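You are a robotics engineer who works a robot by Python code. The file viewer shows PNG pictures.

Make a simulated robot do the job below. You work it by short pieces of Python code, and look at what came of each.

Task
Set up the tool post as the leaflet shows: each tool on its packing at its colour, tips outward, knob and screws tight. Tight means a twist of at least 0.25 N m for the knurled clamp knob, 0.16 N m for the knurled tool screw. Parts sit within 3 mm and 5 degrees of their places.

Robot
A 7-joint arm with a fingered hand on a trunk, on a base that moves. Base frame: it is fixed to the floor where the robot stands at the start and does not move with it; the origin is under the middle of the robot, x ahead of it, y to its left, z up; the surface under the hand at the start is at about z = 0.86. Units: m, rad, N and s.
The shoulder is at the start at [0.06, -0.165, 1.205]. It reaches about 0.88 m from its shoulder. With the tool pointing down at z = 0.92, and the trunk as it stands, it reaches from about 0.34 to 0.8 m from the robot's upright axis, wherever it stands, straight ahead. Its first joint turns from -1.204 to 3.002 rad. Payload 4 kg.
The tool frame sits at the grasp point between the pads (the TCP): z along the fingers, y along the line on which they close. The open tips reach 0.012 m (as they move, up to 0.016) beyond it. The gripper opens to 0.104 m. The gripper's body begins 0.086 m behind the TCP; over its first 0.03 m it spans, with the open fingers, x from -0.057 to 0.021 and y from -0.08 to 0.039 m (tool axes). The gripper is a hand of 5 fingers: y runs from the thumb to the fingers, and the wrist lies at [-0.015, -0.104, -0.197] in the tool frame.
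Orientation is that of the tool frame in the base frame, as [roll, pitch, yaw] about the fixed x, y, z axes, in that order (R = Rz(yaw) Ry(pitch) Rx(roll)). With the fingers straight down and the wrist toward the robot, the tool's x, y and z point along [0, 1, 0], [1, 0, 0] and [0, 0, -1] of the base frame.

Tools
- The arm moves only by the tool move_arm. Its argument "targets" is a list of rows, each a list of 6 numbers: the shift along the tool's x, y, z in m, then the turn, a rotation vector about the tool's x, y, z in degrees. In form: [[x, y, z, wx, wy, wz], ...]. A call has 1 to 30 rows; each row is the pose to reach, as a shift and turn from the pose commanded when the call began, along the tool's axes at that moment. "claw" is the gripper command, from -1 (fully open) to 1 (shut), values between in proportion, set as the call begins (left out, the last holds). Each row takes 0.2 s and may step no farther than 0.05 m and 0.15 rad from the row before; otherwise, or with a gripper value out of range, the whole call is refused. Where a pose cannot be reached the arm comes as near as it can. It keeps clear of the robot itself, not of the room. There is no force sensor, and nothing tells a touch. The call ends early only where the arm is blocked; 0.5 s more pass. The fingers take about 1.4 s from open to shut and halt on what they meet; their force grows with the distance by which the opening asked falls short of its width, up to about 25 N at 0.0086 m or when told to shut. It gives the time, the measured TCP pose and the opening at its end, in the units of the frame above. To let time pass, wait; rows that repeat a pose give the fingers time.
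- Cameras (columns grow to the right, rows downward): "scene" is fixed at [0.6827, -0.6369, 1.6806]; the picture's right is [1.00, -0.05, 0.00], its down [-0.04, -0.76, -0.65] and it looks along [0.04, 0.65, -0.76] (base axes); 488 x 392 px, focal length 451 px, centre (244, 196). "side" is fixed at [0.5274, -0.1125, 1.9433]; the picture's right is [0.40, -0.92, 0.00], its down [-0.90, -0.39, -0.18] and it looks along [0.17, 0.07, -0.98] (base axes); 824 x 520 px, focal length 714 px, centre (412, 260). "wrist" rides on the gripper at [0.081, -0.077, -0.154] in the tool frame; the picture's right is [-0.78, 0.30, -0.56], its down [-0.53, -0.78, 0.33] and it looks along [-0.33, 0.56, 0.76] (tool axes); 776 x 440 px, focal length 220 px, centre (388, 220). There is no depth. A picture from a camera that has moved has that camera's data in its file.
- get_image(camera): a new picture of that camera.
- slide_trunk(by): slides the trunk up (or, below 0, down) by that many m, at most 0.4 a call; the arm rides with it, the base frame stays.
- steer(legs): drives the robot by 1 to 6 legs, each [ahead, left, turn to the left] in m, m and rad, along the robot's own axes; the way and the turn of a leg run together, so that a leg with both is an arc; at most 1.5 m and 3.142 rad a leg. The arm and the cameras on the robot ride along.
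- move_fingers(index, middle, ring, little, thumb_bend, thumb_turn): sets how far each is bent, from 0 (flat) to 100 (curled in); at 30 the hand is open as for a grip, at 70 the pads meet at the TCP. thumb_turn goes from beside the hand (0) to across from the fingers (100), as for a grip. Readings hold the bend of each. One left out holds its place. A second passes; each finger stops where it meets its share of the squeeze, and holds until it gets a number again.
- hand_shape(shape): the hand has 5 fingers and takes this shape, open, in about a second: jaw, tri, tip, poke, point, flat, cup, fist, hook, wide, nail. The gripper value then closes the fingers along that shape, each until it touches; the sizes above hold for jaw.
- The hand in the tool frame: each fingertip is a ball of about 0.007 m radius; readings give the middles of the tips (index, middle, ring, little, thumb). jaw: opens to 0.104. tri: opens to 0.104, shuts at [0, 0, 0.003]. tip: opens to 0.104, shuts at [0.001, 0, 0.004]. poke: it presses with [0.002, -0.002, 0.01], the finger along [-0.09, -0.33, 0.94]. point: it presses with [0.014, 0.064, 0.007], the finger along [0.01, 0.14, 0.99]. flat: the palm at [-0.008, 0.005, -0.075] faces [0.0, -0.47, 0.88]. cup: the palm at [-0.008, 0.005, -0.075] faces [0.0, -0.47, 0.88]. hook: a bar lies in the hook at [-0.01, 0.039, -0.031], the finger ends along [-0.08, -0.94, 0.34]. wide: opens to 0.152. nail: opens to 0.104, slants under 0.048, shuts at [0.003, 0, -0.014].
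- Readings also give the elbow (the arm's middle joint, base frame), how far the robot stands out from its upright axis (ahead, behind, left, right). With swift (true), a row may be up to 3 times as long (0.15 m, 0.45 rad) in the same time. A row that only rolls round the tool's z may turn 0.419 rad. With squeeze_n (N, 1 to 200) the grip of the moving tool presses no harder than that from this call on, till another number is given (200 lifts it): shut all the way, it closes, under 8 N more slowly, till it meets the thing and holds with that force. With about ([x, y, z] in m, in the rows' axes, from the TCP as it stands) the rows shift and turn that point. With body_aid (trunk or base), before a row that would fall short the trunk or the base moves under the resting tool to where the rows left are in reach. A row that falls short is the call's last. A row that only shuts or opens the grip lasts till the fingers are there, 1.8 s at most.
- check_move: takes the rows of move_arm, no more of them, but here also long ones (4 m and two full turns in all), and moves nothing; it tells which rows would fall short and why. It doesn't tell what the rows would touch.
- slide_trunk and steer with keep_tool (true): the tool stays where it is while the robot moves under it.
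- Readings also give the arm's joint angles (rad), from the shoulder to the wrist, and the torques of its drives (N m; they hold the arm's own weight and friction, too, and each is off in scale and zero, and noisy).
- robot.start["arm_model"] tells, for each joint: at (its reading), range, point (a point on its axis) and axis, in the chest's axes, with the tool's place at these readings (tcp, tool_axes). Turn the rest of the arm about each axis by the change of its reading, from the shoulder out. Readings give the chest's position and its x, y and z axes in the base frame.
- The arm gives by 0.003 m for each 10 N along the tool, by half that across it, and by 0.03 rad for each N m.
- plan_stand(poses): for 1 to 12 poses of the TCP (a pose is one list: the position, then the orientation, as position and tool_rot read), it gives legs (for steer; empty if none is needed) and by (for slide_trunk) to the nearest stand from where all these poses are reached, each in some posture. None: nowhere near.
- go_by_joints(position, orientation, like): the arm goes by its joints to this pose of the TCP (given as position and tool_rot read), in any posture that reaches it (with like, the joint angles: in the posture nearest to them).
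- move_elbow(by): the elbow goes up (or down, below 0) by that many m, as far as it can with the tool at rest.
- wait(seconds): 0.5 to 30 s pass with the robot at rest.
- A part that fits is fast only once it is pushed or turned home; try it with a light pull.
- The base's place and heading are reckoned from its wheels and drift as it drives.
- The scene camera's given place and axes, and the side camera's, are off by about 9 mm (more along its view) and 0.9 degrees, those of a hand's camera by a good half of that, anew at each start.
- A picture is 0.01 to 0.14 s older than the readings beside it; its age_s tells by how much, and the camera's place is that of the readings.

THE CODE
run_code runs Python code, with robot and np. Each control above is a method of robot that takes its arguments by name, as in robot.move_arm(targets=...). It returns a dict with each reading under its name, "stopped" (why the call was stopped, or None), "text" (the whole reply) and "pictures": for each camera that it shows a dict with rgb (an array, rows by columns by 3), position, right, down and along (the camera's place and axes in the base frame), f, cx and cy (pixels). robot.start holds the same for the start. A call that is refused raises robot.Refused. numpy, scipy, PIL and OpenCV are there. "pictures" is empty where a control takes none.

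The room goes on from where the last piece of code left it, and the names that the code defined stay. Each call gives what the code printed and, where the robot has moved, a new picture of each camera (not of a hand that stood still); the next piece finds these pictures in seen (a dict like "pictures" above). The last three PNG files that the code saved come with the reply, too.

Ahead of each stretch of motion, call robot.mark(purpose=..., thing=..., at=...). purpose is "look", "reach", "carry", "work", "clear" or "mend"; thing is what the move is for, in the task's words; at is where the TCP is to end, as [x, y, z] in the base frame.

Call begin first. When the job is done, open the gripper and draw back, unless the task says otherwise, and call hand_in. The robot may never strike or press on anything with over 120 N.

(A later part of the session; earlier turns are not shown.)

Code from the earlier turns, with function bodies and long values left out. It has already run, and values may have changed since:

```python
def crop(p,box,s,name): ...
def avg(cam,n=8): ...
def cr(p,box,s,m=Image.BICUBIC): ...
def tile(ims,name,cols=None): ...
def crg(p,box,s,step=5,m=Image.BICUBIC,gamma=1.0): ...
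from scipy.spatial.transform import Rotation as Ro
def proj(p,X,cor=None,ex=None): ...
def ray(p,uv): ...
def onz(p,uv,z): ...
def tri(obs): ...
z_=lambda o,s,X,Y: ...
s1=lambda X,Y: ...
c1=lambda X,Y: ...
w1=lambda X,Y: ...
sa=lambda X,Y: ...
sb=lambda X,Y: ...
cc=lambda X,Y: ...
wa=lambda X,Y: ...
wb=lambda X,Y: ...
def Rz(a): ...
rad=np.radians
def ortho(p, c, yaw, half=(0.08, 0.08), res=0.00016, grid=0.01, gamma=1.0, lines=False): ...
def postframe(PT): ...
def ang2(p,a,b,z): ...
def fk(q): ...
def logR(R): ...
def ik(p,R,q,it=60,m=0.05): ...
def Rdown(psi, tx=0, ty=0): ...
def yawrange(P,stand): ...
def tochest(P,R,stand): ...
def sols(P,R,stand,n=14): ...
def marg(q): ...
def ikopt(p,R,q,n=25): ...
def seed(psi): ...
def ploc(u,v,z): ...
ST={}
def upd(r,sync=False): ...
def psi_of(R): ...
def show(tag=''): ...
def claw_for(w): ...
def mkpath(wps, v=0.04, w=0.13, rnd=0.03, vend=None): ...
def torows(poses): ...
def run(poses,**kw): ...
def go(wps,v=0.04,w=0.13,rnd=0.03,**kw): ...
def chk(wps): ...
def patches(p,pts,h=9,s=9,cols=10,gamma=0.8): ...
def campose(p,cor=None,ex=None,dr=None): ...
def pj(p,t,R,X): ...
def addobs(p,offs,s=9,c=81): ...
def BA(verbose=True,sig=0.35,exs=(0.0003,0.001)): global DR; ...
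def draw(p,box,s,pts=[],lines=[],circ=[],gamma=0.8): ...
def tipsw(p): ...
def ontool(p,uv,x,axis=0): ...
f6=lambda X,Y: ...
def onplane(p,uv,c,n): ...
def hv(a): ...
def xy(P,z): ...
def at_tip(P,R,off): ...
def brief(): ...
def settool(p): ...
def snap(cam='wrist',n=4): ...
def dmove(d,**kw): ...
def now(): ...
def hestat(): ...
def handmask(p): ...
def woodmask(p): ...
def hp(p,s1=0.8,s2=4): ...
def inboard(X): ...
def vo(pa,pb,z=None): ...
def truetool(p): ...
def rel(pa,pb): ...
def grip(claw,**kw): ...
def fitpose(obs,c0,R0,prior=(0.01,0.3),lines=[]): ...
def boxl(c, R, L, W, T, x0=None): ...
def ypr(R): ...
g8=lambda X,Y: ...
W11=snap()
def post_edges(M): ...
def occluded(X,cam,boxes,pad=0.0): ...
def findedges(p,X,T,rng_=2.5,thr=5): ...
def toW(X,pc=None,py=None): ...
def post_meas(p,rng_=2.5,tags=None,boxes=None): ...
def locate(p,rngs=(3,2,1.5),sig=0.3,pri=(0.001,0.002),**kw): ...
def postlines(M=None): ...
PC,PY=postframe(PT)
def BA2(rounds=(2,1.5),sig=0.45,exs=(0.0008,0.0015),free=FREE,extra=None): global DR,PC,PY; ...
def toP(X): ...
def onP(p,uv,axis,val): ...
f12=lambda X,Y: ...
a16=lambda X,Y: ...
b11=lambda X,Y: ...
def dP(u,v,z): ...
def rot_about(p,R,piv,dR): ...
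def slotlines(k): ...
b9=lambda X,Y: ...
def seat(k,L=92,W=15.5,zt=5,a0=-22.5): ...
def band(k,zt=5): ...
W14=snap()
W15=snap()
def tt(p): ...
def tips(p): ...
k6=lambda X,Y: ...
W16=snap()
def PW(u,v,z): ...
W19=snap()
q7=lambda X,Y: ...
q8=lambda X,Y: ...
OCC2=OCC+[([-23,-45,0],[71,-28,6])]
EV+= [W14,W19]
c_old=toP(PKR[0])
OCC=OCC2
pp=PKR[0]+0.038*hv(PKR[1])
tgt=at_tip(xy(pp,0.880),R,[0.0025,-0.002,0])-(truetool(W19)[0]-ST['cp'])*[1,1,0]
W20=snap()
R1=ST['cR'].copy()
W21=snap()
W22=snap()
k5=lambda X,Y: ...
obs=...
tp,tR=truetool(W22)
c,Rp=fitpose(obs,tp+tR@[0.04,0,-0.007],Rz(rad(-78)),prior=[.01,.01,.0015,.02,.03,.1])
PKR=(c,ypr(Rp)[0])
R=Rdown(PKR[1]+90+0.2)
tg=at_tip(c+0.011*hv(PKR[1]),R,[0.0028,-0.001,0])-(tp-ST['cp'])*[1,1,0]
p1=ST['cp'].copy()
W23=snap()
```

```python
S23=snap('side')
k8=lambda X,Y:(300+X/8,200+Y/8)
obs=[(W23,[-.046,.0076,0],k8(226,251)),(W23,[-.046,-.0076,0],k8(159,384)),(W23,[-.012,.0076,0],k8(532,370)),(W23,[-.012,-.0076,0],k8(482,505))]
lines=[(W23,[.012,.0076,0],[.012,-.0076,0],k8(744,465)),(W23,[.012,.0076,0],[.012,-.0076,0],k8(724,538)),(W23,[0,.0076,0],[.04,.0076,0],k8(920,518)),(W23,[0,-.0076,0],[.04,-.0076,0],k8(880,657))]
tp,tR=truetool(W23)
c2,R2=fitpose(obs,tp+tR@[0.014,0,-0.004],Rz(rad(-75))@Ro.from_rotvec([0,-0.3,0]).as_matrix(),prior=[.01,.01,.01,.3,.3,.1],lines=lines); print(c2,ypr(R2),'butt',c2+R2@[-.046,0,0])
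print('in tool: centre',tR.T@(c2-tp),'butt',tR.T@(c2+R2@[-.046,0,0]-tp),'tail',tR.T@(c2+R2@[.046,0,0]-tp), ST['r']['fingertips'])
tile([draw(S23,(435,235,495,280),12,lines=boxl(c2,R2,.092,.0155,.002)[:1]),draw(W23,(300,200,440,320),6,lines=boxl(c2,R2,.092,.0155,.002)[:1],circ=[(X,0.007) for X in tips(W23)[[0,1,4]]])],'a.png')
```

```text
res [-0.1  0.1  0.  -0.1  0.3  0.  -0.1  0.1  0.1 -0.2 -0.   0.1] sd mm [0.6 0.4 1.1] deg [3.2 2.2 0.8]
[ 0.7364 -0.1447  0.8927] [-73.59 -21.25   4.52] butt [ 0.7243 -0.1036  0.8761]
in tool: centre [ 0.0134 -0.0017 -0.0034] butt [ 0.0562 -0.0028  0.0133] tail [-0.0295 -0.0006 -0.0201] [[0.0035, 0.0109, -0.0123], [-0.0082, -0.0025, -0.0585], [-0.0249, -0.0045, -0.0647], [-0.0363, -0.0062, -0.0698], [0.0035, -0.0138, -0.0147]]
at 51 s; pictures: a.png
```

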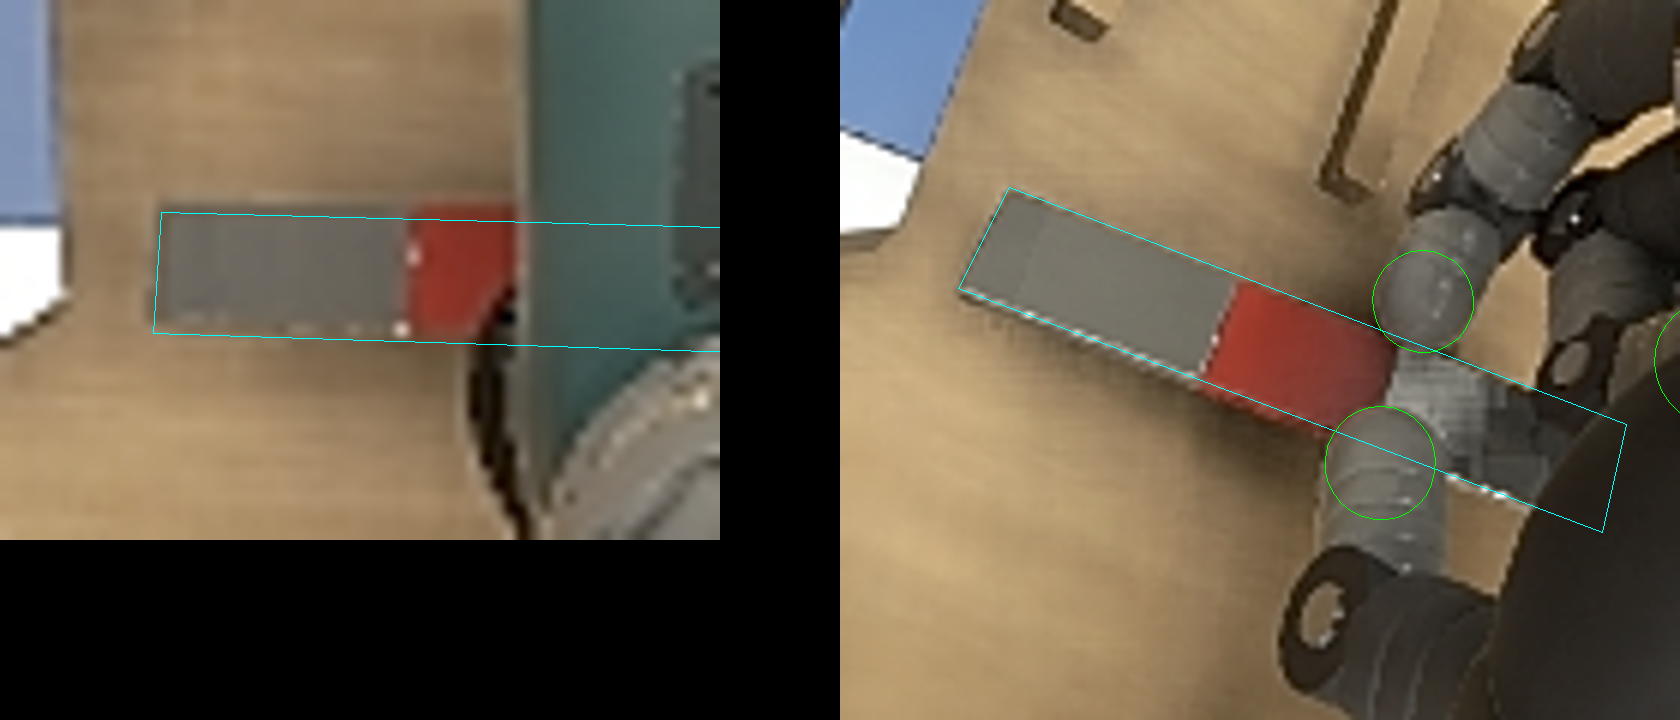

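```python
r=upd(robot.move_fingers(ring=83)); print(r['fingertips'],r['bend'],r['width'],r['shape'])
W24=snap(); print(vo(W23,W24))
draw(W24,(300,200,460,320),7,lines=boxl(c2,R2,.092,.0155,.002)[:1],circ=[(X,0.007) for X in tips(W24)[[0,2,4]]],gamma=0.7).save('a.png')
```

```text
[[0.0035, 0.0109, -0.0123], [-0.0082, -0.0025, -0.0585], [-0.0256, -0.0053, -0.0575], [-0.0363, -0.0062, -0.0698], [0.0035, -0.0138, -0.0147]] [74.0, 100.0, 97.0, 100.0, 50.0, 100.0] 0.0101 fingers
(np.int64(18332), np.float64(0.97))
at 52 s; pictures: scene, wrist, side, a.png
```

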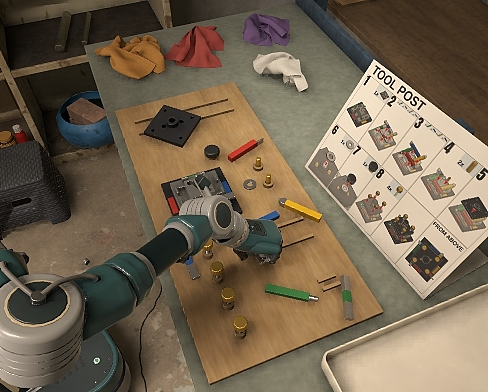

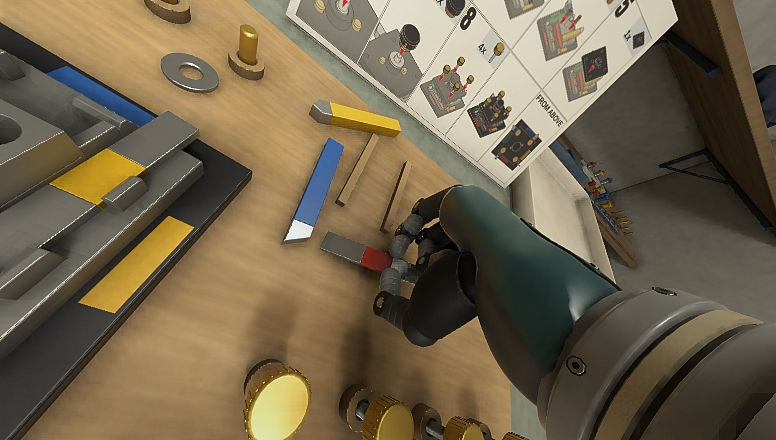

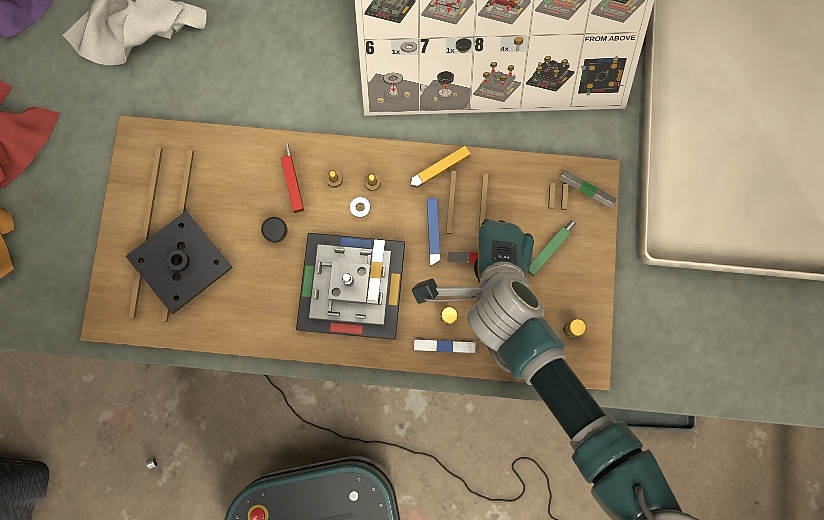

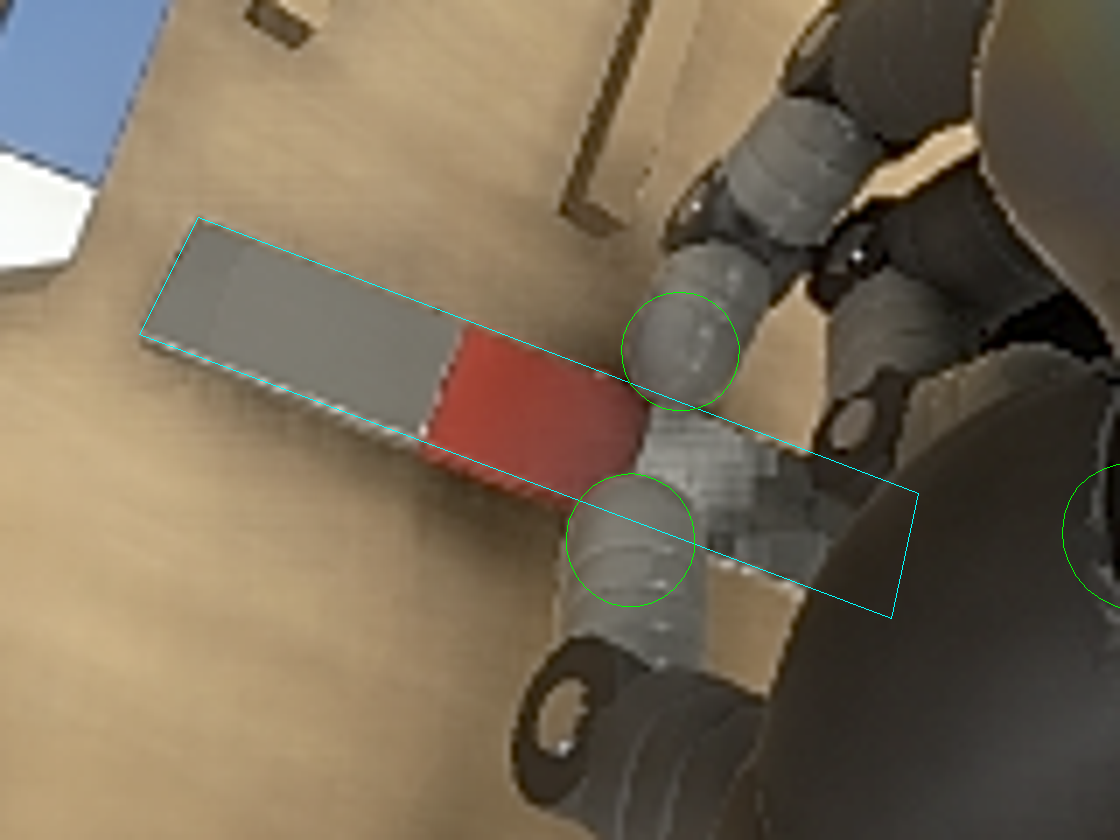

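```python
r=upd(robot.wait(seconds=0.8)); print(r['fingertips'],r['bend'],r['width'],r['shape'])
```

```text
[[0.0035, 0.0109, -0.0123], [-0.0082, -0.0025, -0.0585], [-0.026, -0.0063, -0.0563], [-0.0363, -0.0062, -0.0698], [0.0035, -0.0138, -0.0147]] [74.0, 100.0, 96.0, 100.0, 50.0, 100.0] 0.0101 fingers
at 53 s; pictures: scene, wrist, side
```

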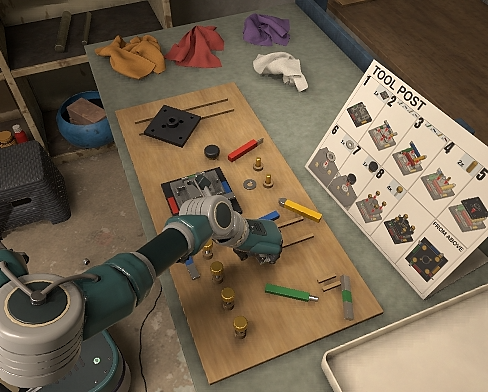

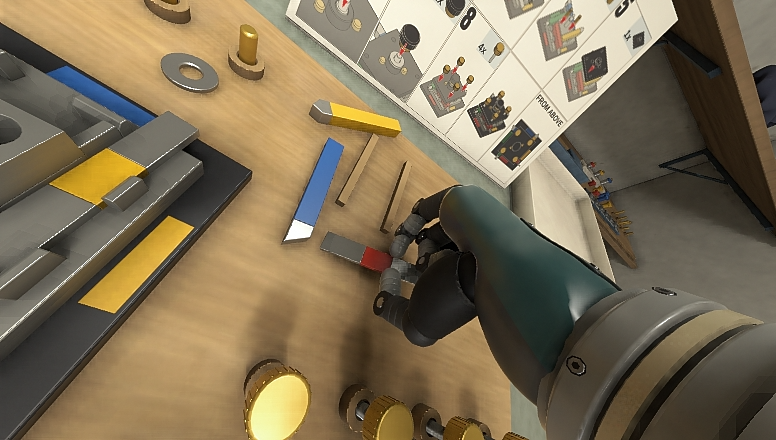

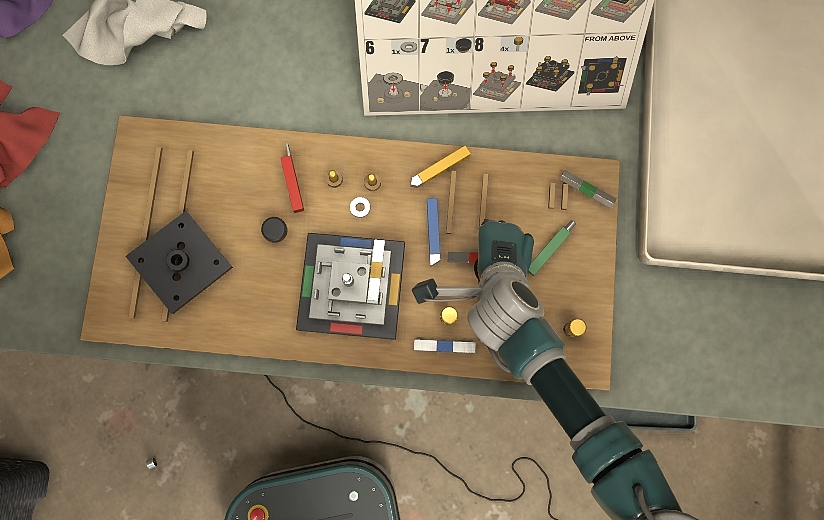

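```python
r=upd(robot.move_fingers(ring=82,little=86,middle=92)); print(r['text'][:900])
W25=snap()
draw(W25,(300,200,460,320),7,lines=boxl(c2,R2,.092,.0155,.002)[:1],circ=[(X,0.007) for X in tips(W25)[[0,1,2,4]]],gamma=0.6).save('a.png')
```

```text
t: 53.7
position: [0.7453, -0.1582, 0.8874]
tool_rot: [3.142, -0.001, 1.829]
width: 0.0101
shape: fingers
bend: [74.0, 99.0, 94.0, 99.0, 50.0, 100.0]
fingertips: [[0.0035, 0.0109, -0.0123], [-0.0097, -0.0045, -0.0546], [-0.0262, -0.0076, -0.0528], [-0.0372, -0.0072, -0.0659], [0.0035, -0.0138, -0.0147]]
joint angles: [1.616, 1.463, -1.99, 1.803, -2.238, 0.764, -2.126]
joint torques: [7.83, 0.49, 7.94, 0.83, -0.03, -0.51, 0.01]
elbow: [0.453, -0.4226, 1.2019]
trunk travel left (down, up): [-0.703, 0.207]
robot x, y, heading: [0.0798, -0.0718, 0.584]
stands out: [0.563, 0.24, 0.24, 0.569]
chest position: [0.0833, -0.0726, 1.2094]
chest axes: [[0.835, 0.5503, -0.0016], [-0.5503, 0.835, 0.0041], [0.0036, -0.0025, 1.0]]
at 54 s; pictures: scene, wrist, side, a.png
```

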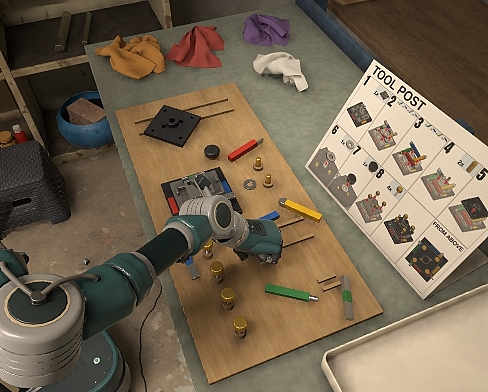

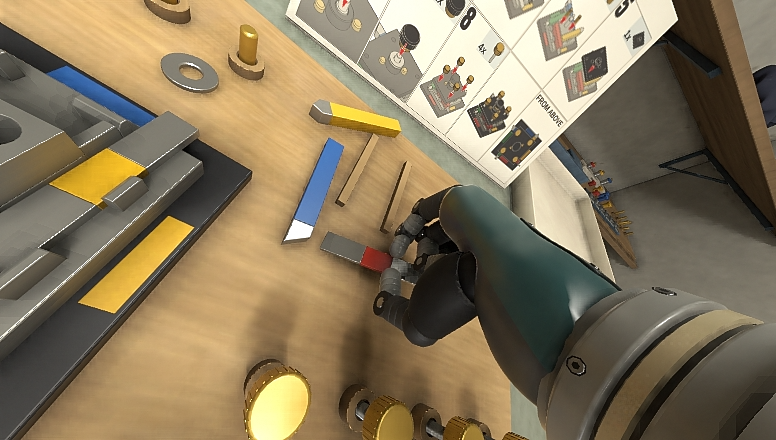

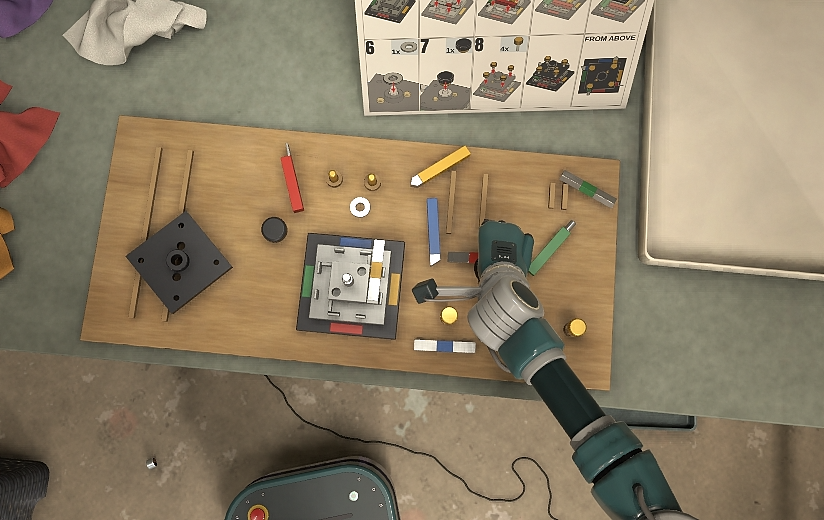

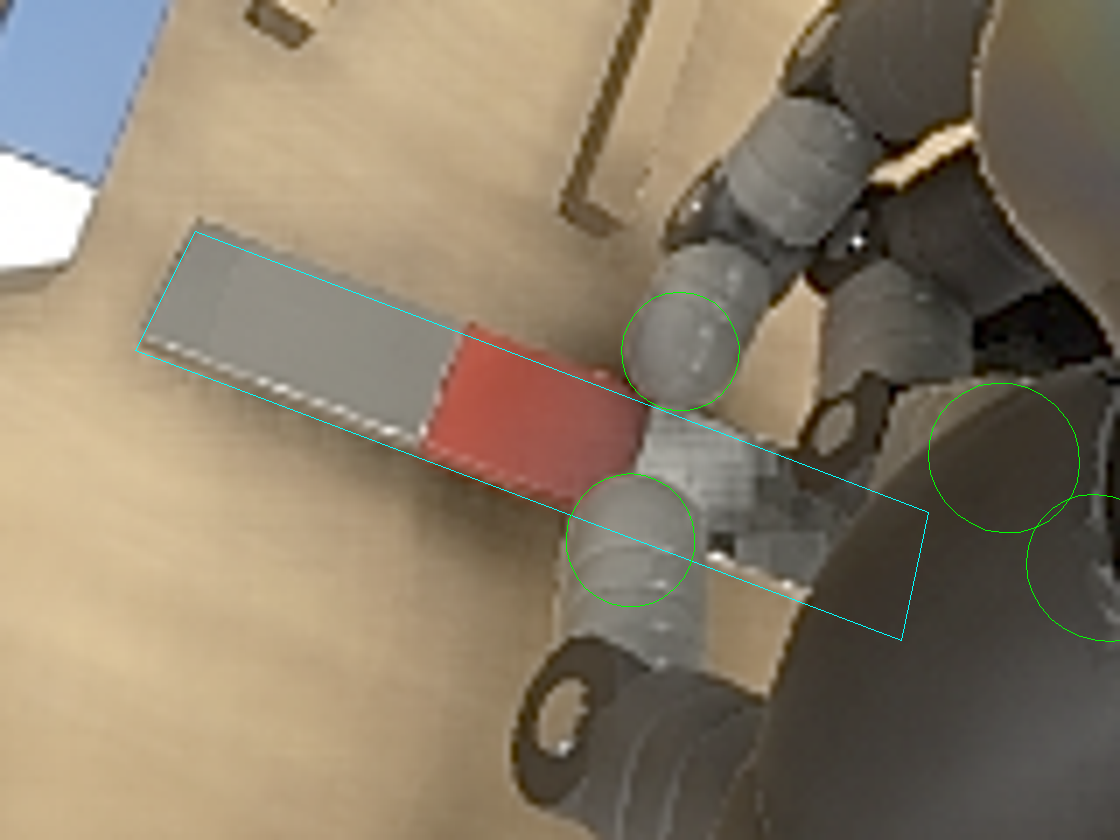

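```python
for k in range(3):
    r=upd(robot.move_fingers(ring=79)); print(r['t'],r['fingertips'],r['bend'],r['width'])
    if r['fingertips'][2][2]>-0.04: break
```

```text
54.6 [[0.0035, 0.0109, -0.0123], [-0.009, -0.0067, -0.0528], [-0.0258, -0.0084, -0.049], [-0.0362, -0.0076, -0.0618], [0.0035, -0.0138, -0.0147]] [74.0, 97.0, 91.0, 95.0, 50.0, 100.0] 0.0101
55.5 [[0.0035, 0.0109, -0.0123], [-0.0092, -0.0094, -0.0486], [-0.0252, -0.0095, -0.0435], [-0.0347, -0.0097, -0.0566], [0.0035, -0.0138, -0.0147]] [74.0, 95.0, 89.0, 94.0, 50.0, 100.0] 0.0101
56.4 [[0.0035, 0.0109, -0.0123], [-0.0091, -0.0126, -0.0459], [-0.0249, -0.0124, -0.0378], [-0.0331, -0.0121, -0.0554], [0.0035, -0.0138, -0.0147]] [74.0, 93.0, 87.0, 92.0, 50.0, 100.0] 0.0101
at 56 s; pictures: scene, wrist, side
```

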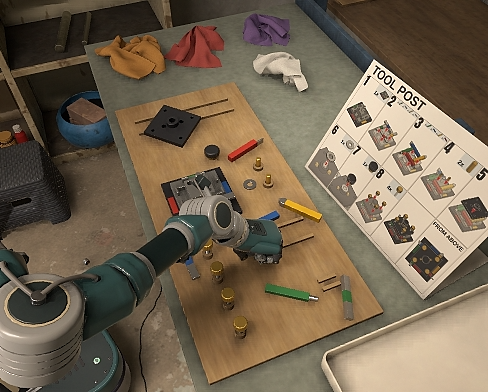

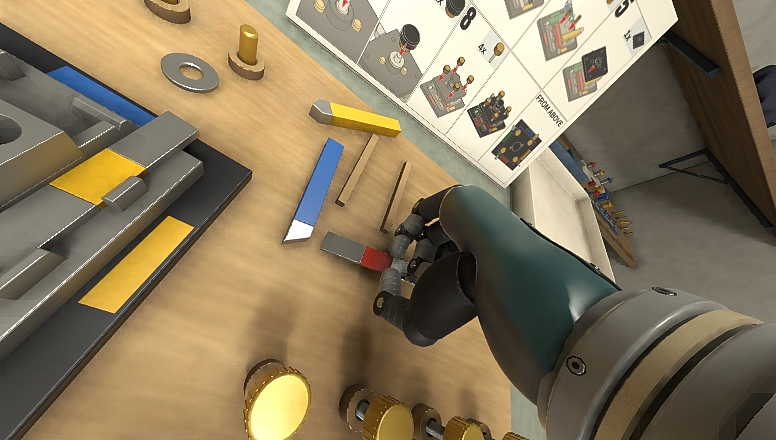

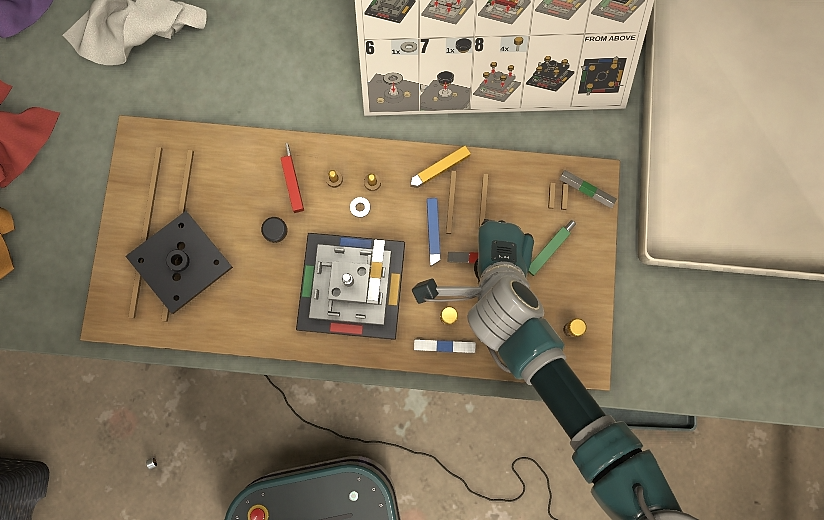

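```python
r=upd(robot.move_fingers(ring=82)); r=upd(robot.wait(seconds=1.5)); print(r['t'],r['fingertips'],r['bend'],r['width'])
W26=snap(); print(vo(W24,W26))
draw(W26,(300,200,460,320),7,lines=boxl(c2,R2,.092,.0155,.002)[:1],circ=[(X,0.007) for X in tips(W26)[[0,2,4]]],gamma=0.6).save('a.png')
```

```text
58.8 [[0.0035, 0.0109, -0.0123], [-0.009, -0.013, -0.0433], [-0.0245, -0.0143, -0.0348], [-0.0337, -0.0129, -0.0515], [0.0035, -0.0138, -0.0147]] [74.0, 92.0, 86.0, 91.0, 50.0, 100.0] 0.0101
(np.int64(18420), np.float64(0.98))
at 59 s; pictures: scene, wrist, side, a.png
```

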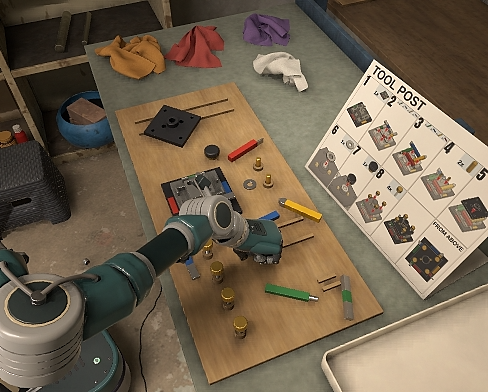

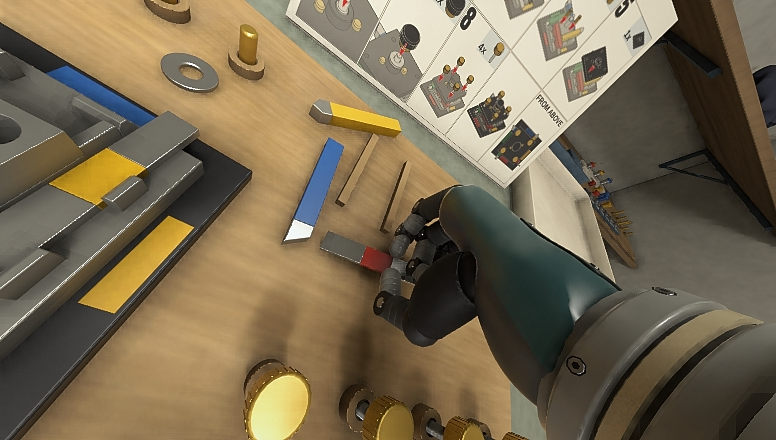

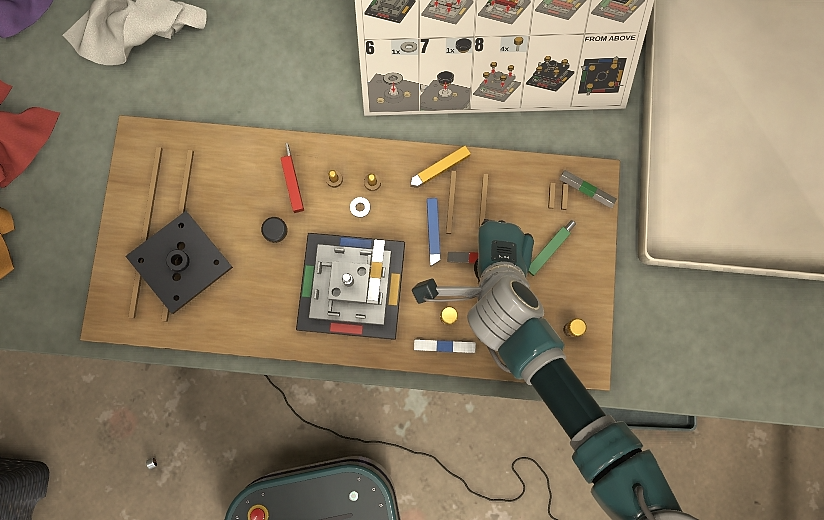

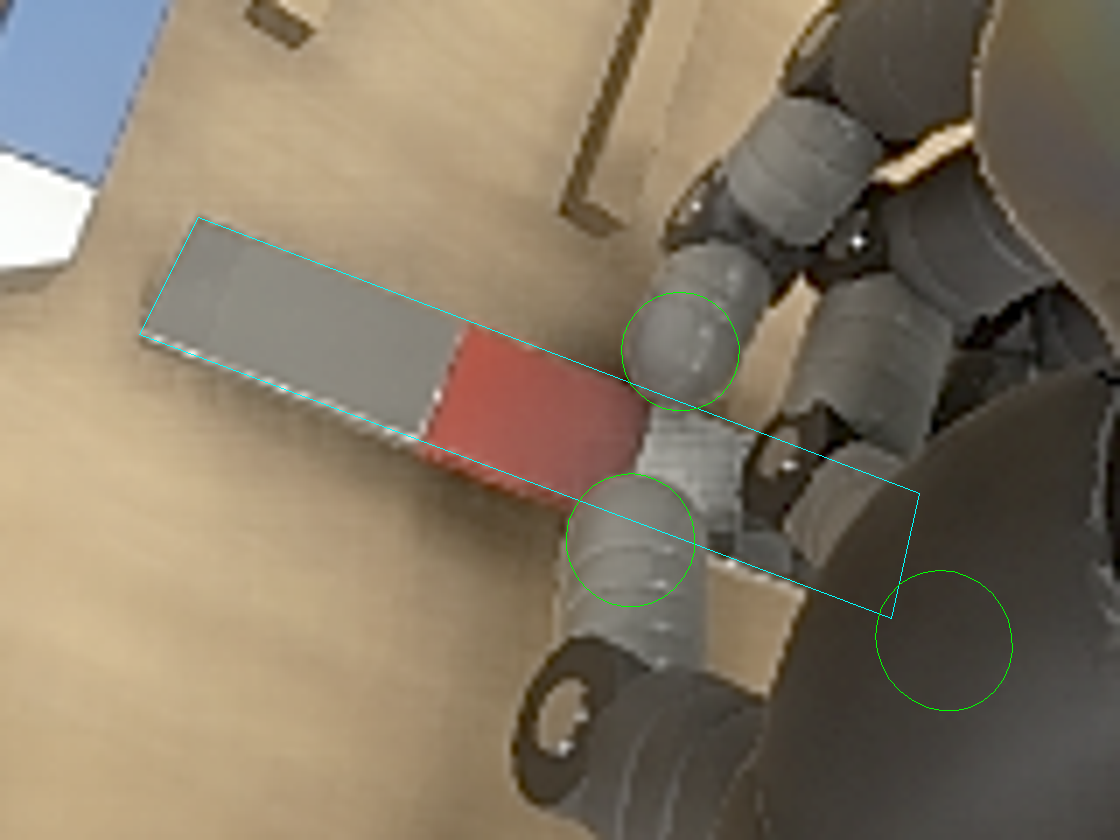

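```python
for k in range(2):
    r=upd(robot.move_fingers(ring=81)); print(r['t'],r['fingertips'],r['bend'],r['width'])
    Wk=snap()
    if k==0: W27=Wk
W28=Wk; print(vo(W24,W27),vo(W24,W28))
tile([draw(p,(300,200,440,320),6,lines=boxl(c2,R2,.092,.0155,.002)[:1],gamma=0.6) for p in (W27,W28)],'a.png')
```

```text
60.1 [[0.0051, 0.0044, -0.017], [-0.009, -0.013, -0.0433], [-0.0245, -0.0123, -0.0276], [-0.0327, -0.0127, -0.0464], [0.0028, -0.0081, -0.0179]] [77.0, 92.0, 83.0, 89.0, 100.0, 100.0] 0.0003
61.5 [[0.0051, 0.0044, -0.017], [-0.009, -0.013, -0.0433], [-0.0247, -0.013, -0.0217], [-0.033, -0.0135, -0.0416], [0.0028, -0.0081, -0.0179]] [77.0, 92.0, 81.0, 86.0, 100.0, 100.0] 0.0003
(np.int64(18450), np.float64(0.98)) (np.int64(18410), np.float64(0.98))
at 61 s; pictures: scene, wrist, side, a.png
```

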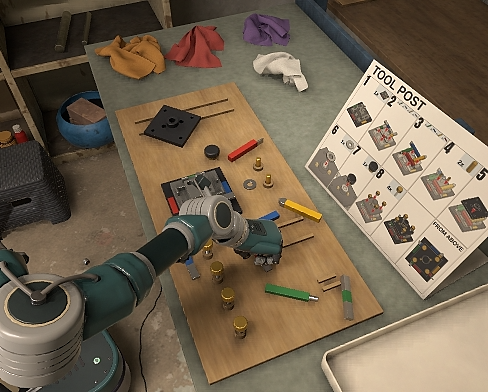

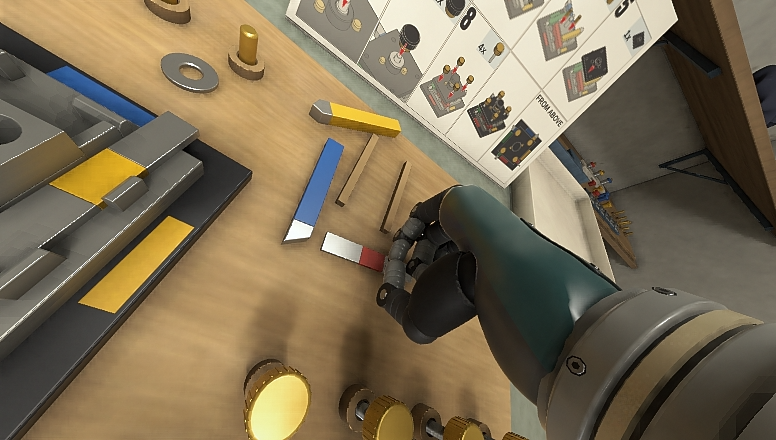

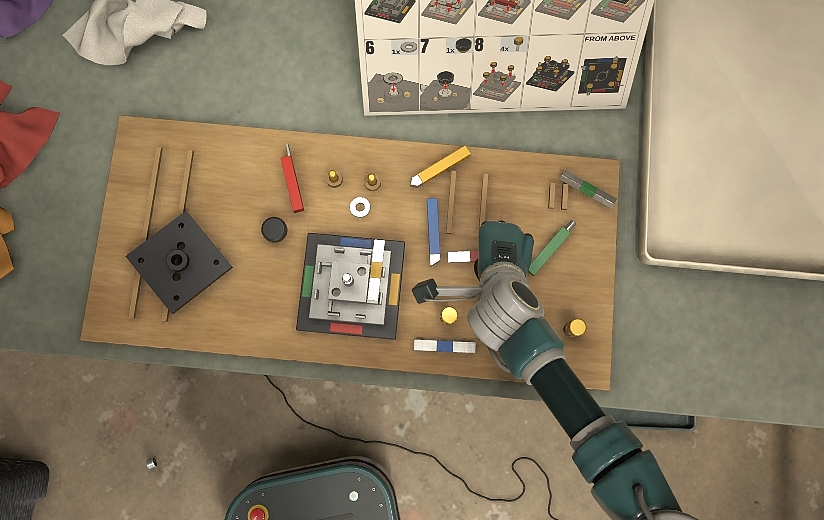

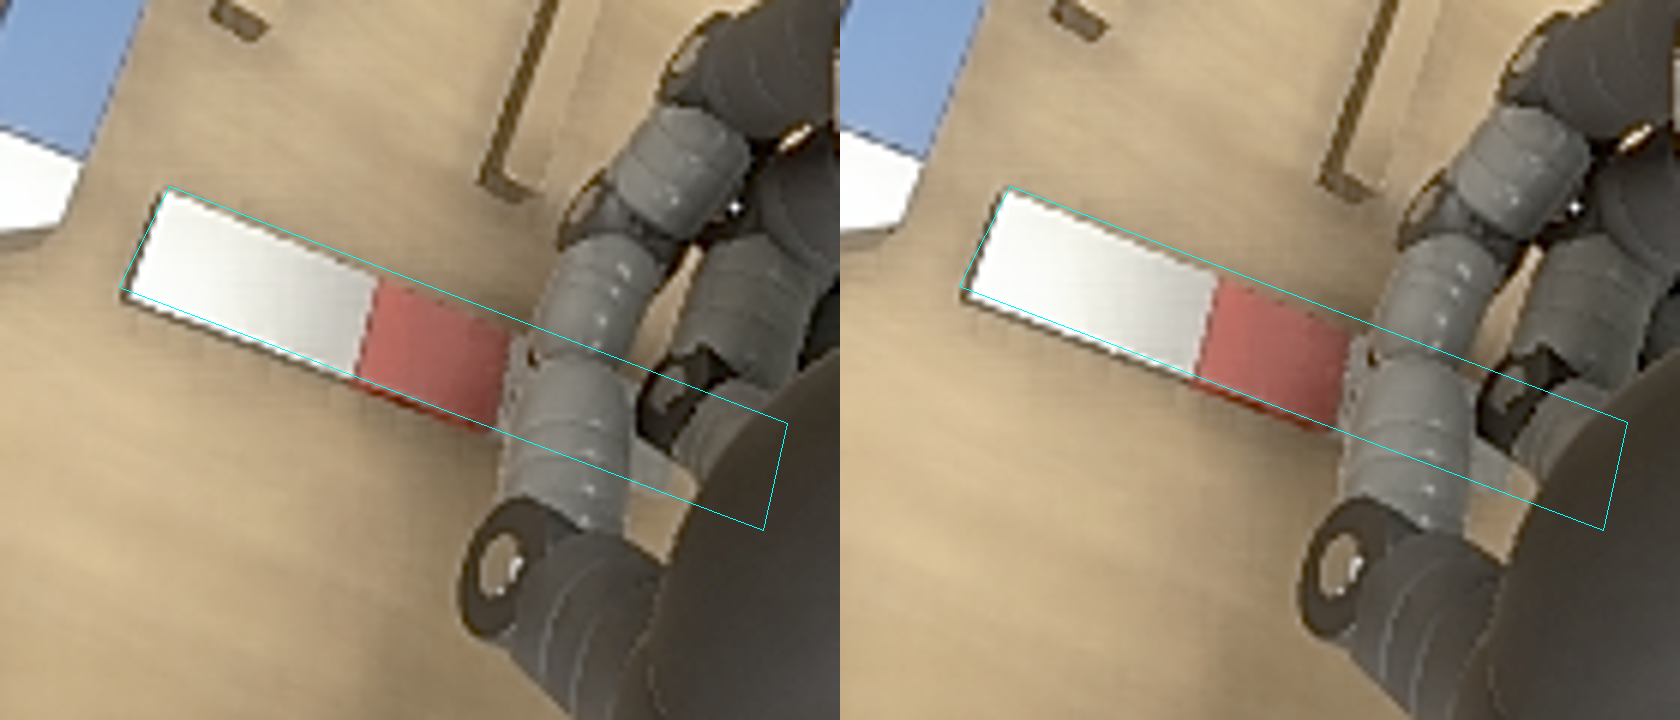

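```python
OCC=OCC2
W28['ex']=np.zeros(6); locate(W28,rngs=(3,2,1.5),pri=(0.001,0.0015)); tt(W28); S28=snap('side')
for p in (W22,W15,W16): p['ex']=np.zeros(6); locate(p,rngs=(3,2,1.5),pri=(0.001,0.0015))
ZB=PC[2]-0.0245
ims=[ortho(p,PW(110,-175,-17.5),PY,(0.09,0.075),0.00025) for p in (S28,W28,W11,W15)]
tile(ims,'a.png',2)
```

```text
locate n 131 med 0.2 ex [-0.3  0.9 -0.   4.4 -0.3  3.4]
true [ 0.7436 -0.1563  0.8866] psi 14.94 true-cmd mm [-1.   0.8  0.1] deg [-0.15  0.26  0.18]
  locate n 36 med 0.05 ex [-3.6 -2.3  3.1 -0.3  0.   0.2]
  locate n 31 med 0.15 ex [ 1.5  0.4 -2.6 -0.4  0.1  0.5]
  locate n 19 med 0.06 ex [ 0.1  0.1 -2.2  0.1  0.   0.1]
at 61 s; pictures: a.png
```

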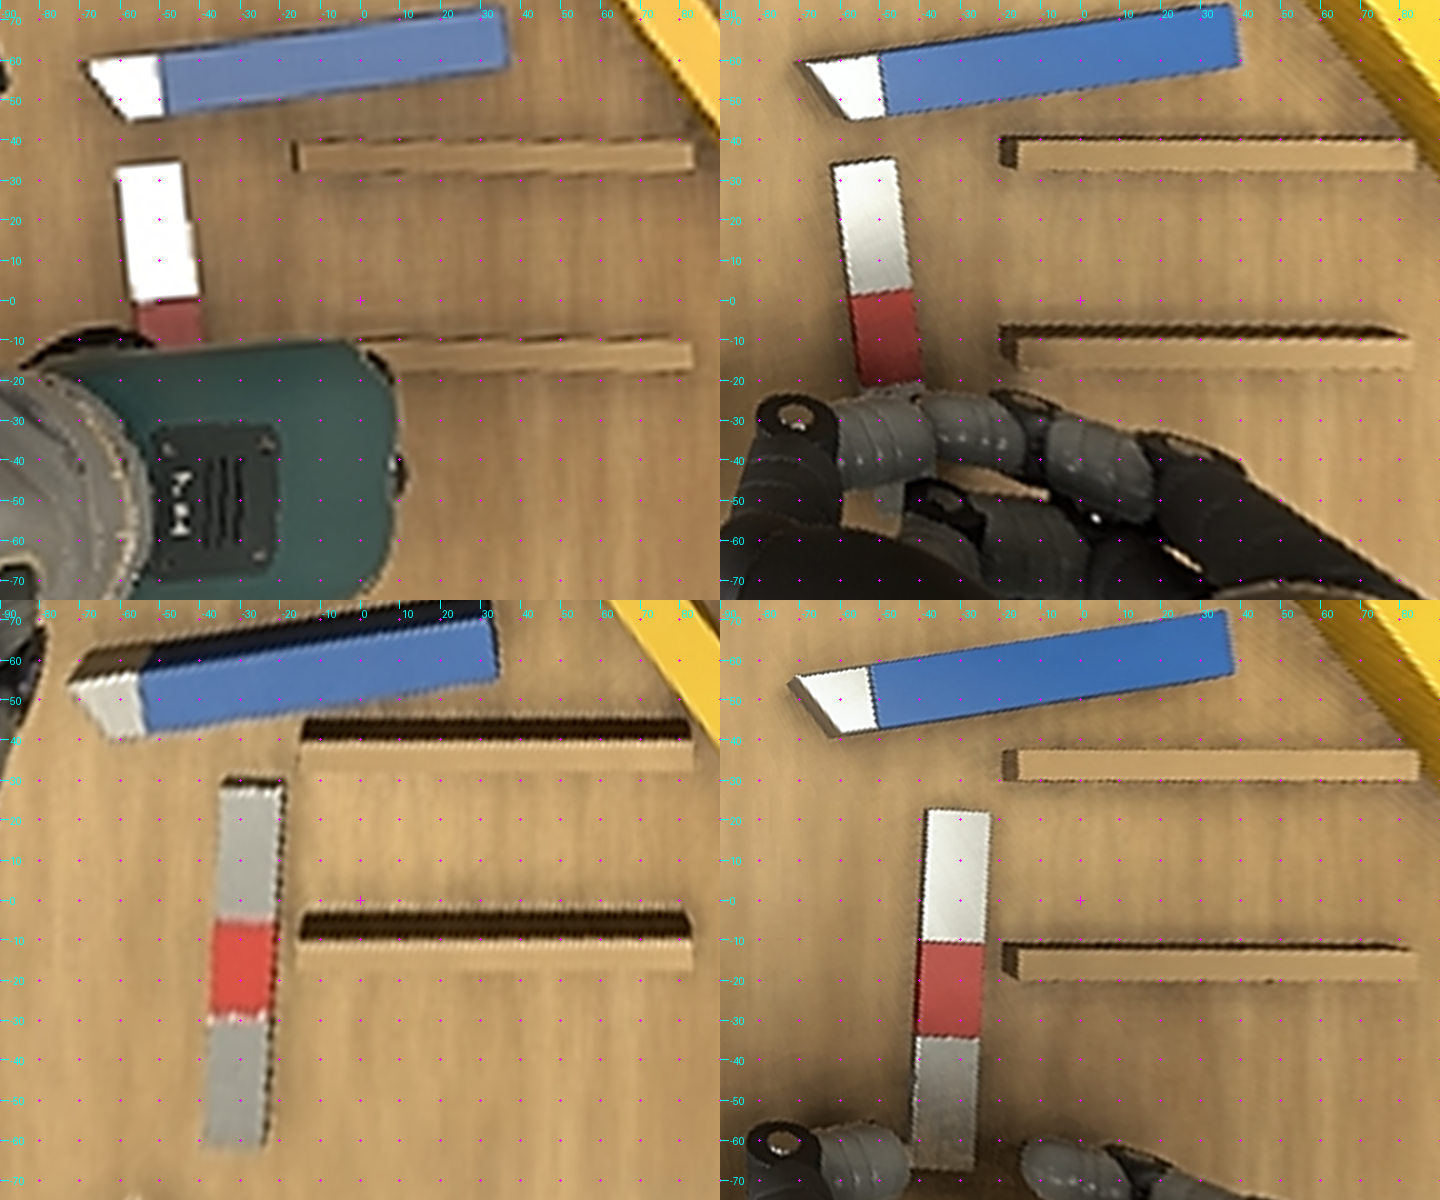

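```python
k6=lambda X,Y:(300+X/6,200+Y/6)
obs=[(W28,[-.046,.0076,0],k6(171,191)),(W28,[-.046,-.0076,0],k6(125,294)),(W28,[-.012,.0076,0],k6(379,279)),(W28,[-.012,-.0076,0],k6(355,377)),(W28,[.012,.0076,0],k6(511,331))]
c,Rp=fitpose(obs,PW(60,-185,-22.3),Rz(rad(-68)),prior=[.01,.01,.001,.003,.003,.1]); print(toP(c),ypr(Rp))
PKR=(c,ypr(Rp)[0]); tp,tR=truetool(W28); off=(tp-ST['cp'])*[1,1,0]
R=Rdown(PKR[1]+90)
tg=at_tip(c-0.013*hv(PKR[1]),R,[0.0028,-0.001,0])-off
robot.mark(purpose='mend',thing='red packing',at=list(xy(tg,0.864)))
go([(xy(tg,0.888),R)],v=0.008,claw=claw_for(0.026)); show(); print(ST['r']['shape'],ST['r']['fingertips'],ST['r']['bend'])
```

```text
res [-1.1 -0.1  0.7 -0.2  0.1 -0.1  0.1 -0.   0.4  0.4] sd mm [0.4 0.2 0.8] deg [0.2 0.2 0.4]
[  64.6405 -187.215   -23.1394] [-65.55   0.02   0.02]
 t 62.7 p [ 0.7431 -0.1355  0.8892] psi 24.6 err mm [0.7 0.5 1.2] deg [-0.03 -0.06 -0.14] w 0.0265 stop None q [1.614, 1.442, -1.983, 1.785, -2.136, 0.688, -2.334]
nail [[0.0017, 0.0203, -0.0137], [-0.0097, -0.0038, -0.0463], [-0.0249, -0.0072, -0.0549], [-0.0365, -0.008, -0.0619], [0.0033, -0.0209, -0.0153]] [71.0, 93.0, 95.0, 96.0, 50.0, 100.0]
at 63 s; pictures: scene, wrist, side
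```

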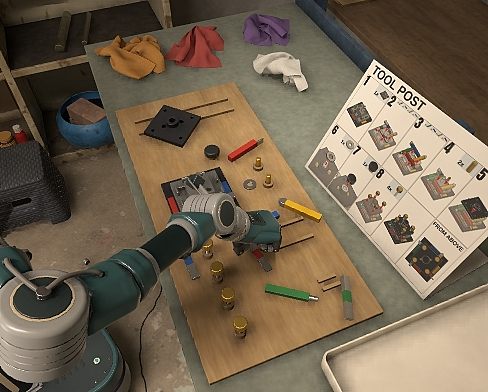

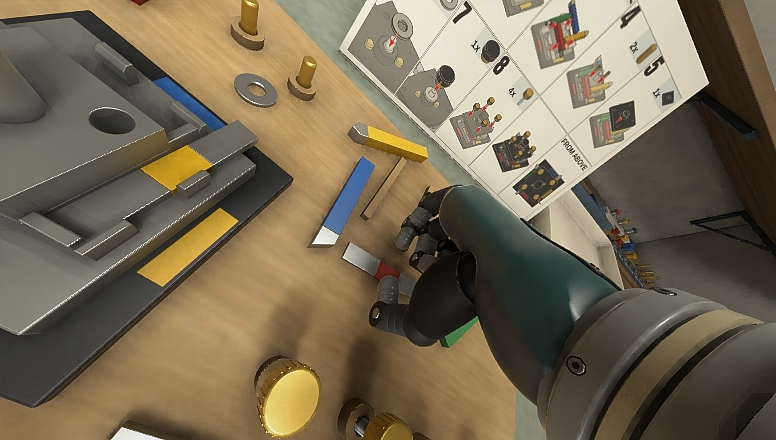

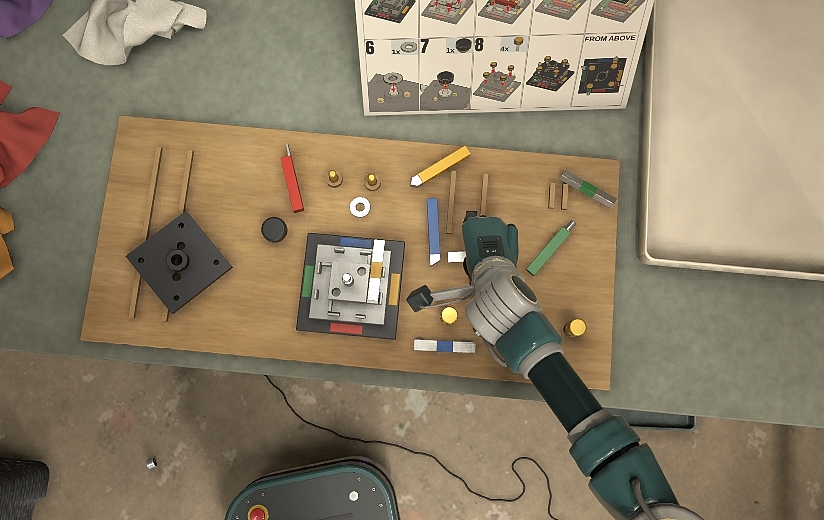

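```python
p1=ST['cp'].copy(); R1=ST['cR'].copy()
run([(xy(p1,0.875),R1),(xy(p1,0.866),R1),(xy(p1,0.863),R1)]); brief()
run([(ST['cp'],R1)]*5,claw=1.0,squeeze_n=6); show(); brief()
run([(xy(p1,z),R1) for z in (0.869,0.876,0.883)]); show(); brief()
W29=snap(); locate(W29,rngs=(3,2,1.5),pri=(0.001,0.0015)); tt(W29)
crg(W29,(325,205,455,315),8,gamma=0.7).save('a.png')
```

```text
tips [0.0017, 0.0203, -0.0137] [0.0033, -0.0209, -0.0153] bend [71.0, 93.0, 95.0, 96.0, 50.0, 100.0] tq [7.1, 0.52, 7.07, 0.71, 0.27, -0.37, 0.02]
 t 65.6 p [ 0.7421 -0.1347  0.8662] psi 24.4 err mm [-0.3  1.3  3.2] deg [-0.21  0.06  0.03] w 0.0116 stop None q [1.592, 1.407, -2.042, 1.751, -2.201, 0.616, -2.255]
   tips [0.0045, 0.0119, -0.0139] [0.0034, -0.0147, -0.015] bend [74.0, 97.0, 99.0, 100.0, 50.0, 100.0] tq [7.15, 0.42, 6.51, -0.4, 0.32, -0.29, -0.09]
 t 66.6 p [ 0.7425 -0.1372  0.881 ] psi 24.4 err mm [ 0.1 -1.2 -2. ] deg [0.03 0.06 0.03] w 0.0107 stop None q [1.621, 1.431, -2.018, 1.775, -2.155, 0.665, -2.309]
   tips [0.0036, 0.0119, -0.0134] [0.0034, -0.0147, -0.015] bend [74.0, 100.0, 100.0, 100.0, 50.0, 100.0] tq [8.75, 0.05, 9.01, 0.54, 0.14, -0.61, -0.04]
  locate n 146 med 0.21 ex [ 1.  -0.3 -2.9 -4.2  0.3 -2.2]
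true [ 0.7403 -0.1381  0.885 ] psi 24.44 true-cmd mm [-2.1 -2.1  2. ] deg [ 0.14 -0.17  0.01]
at 67 s; pictures: scene, wrist, side, a.png
```

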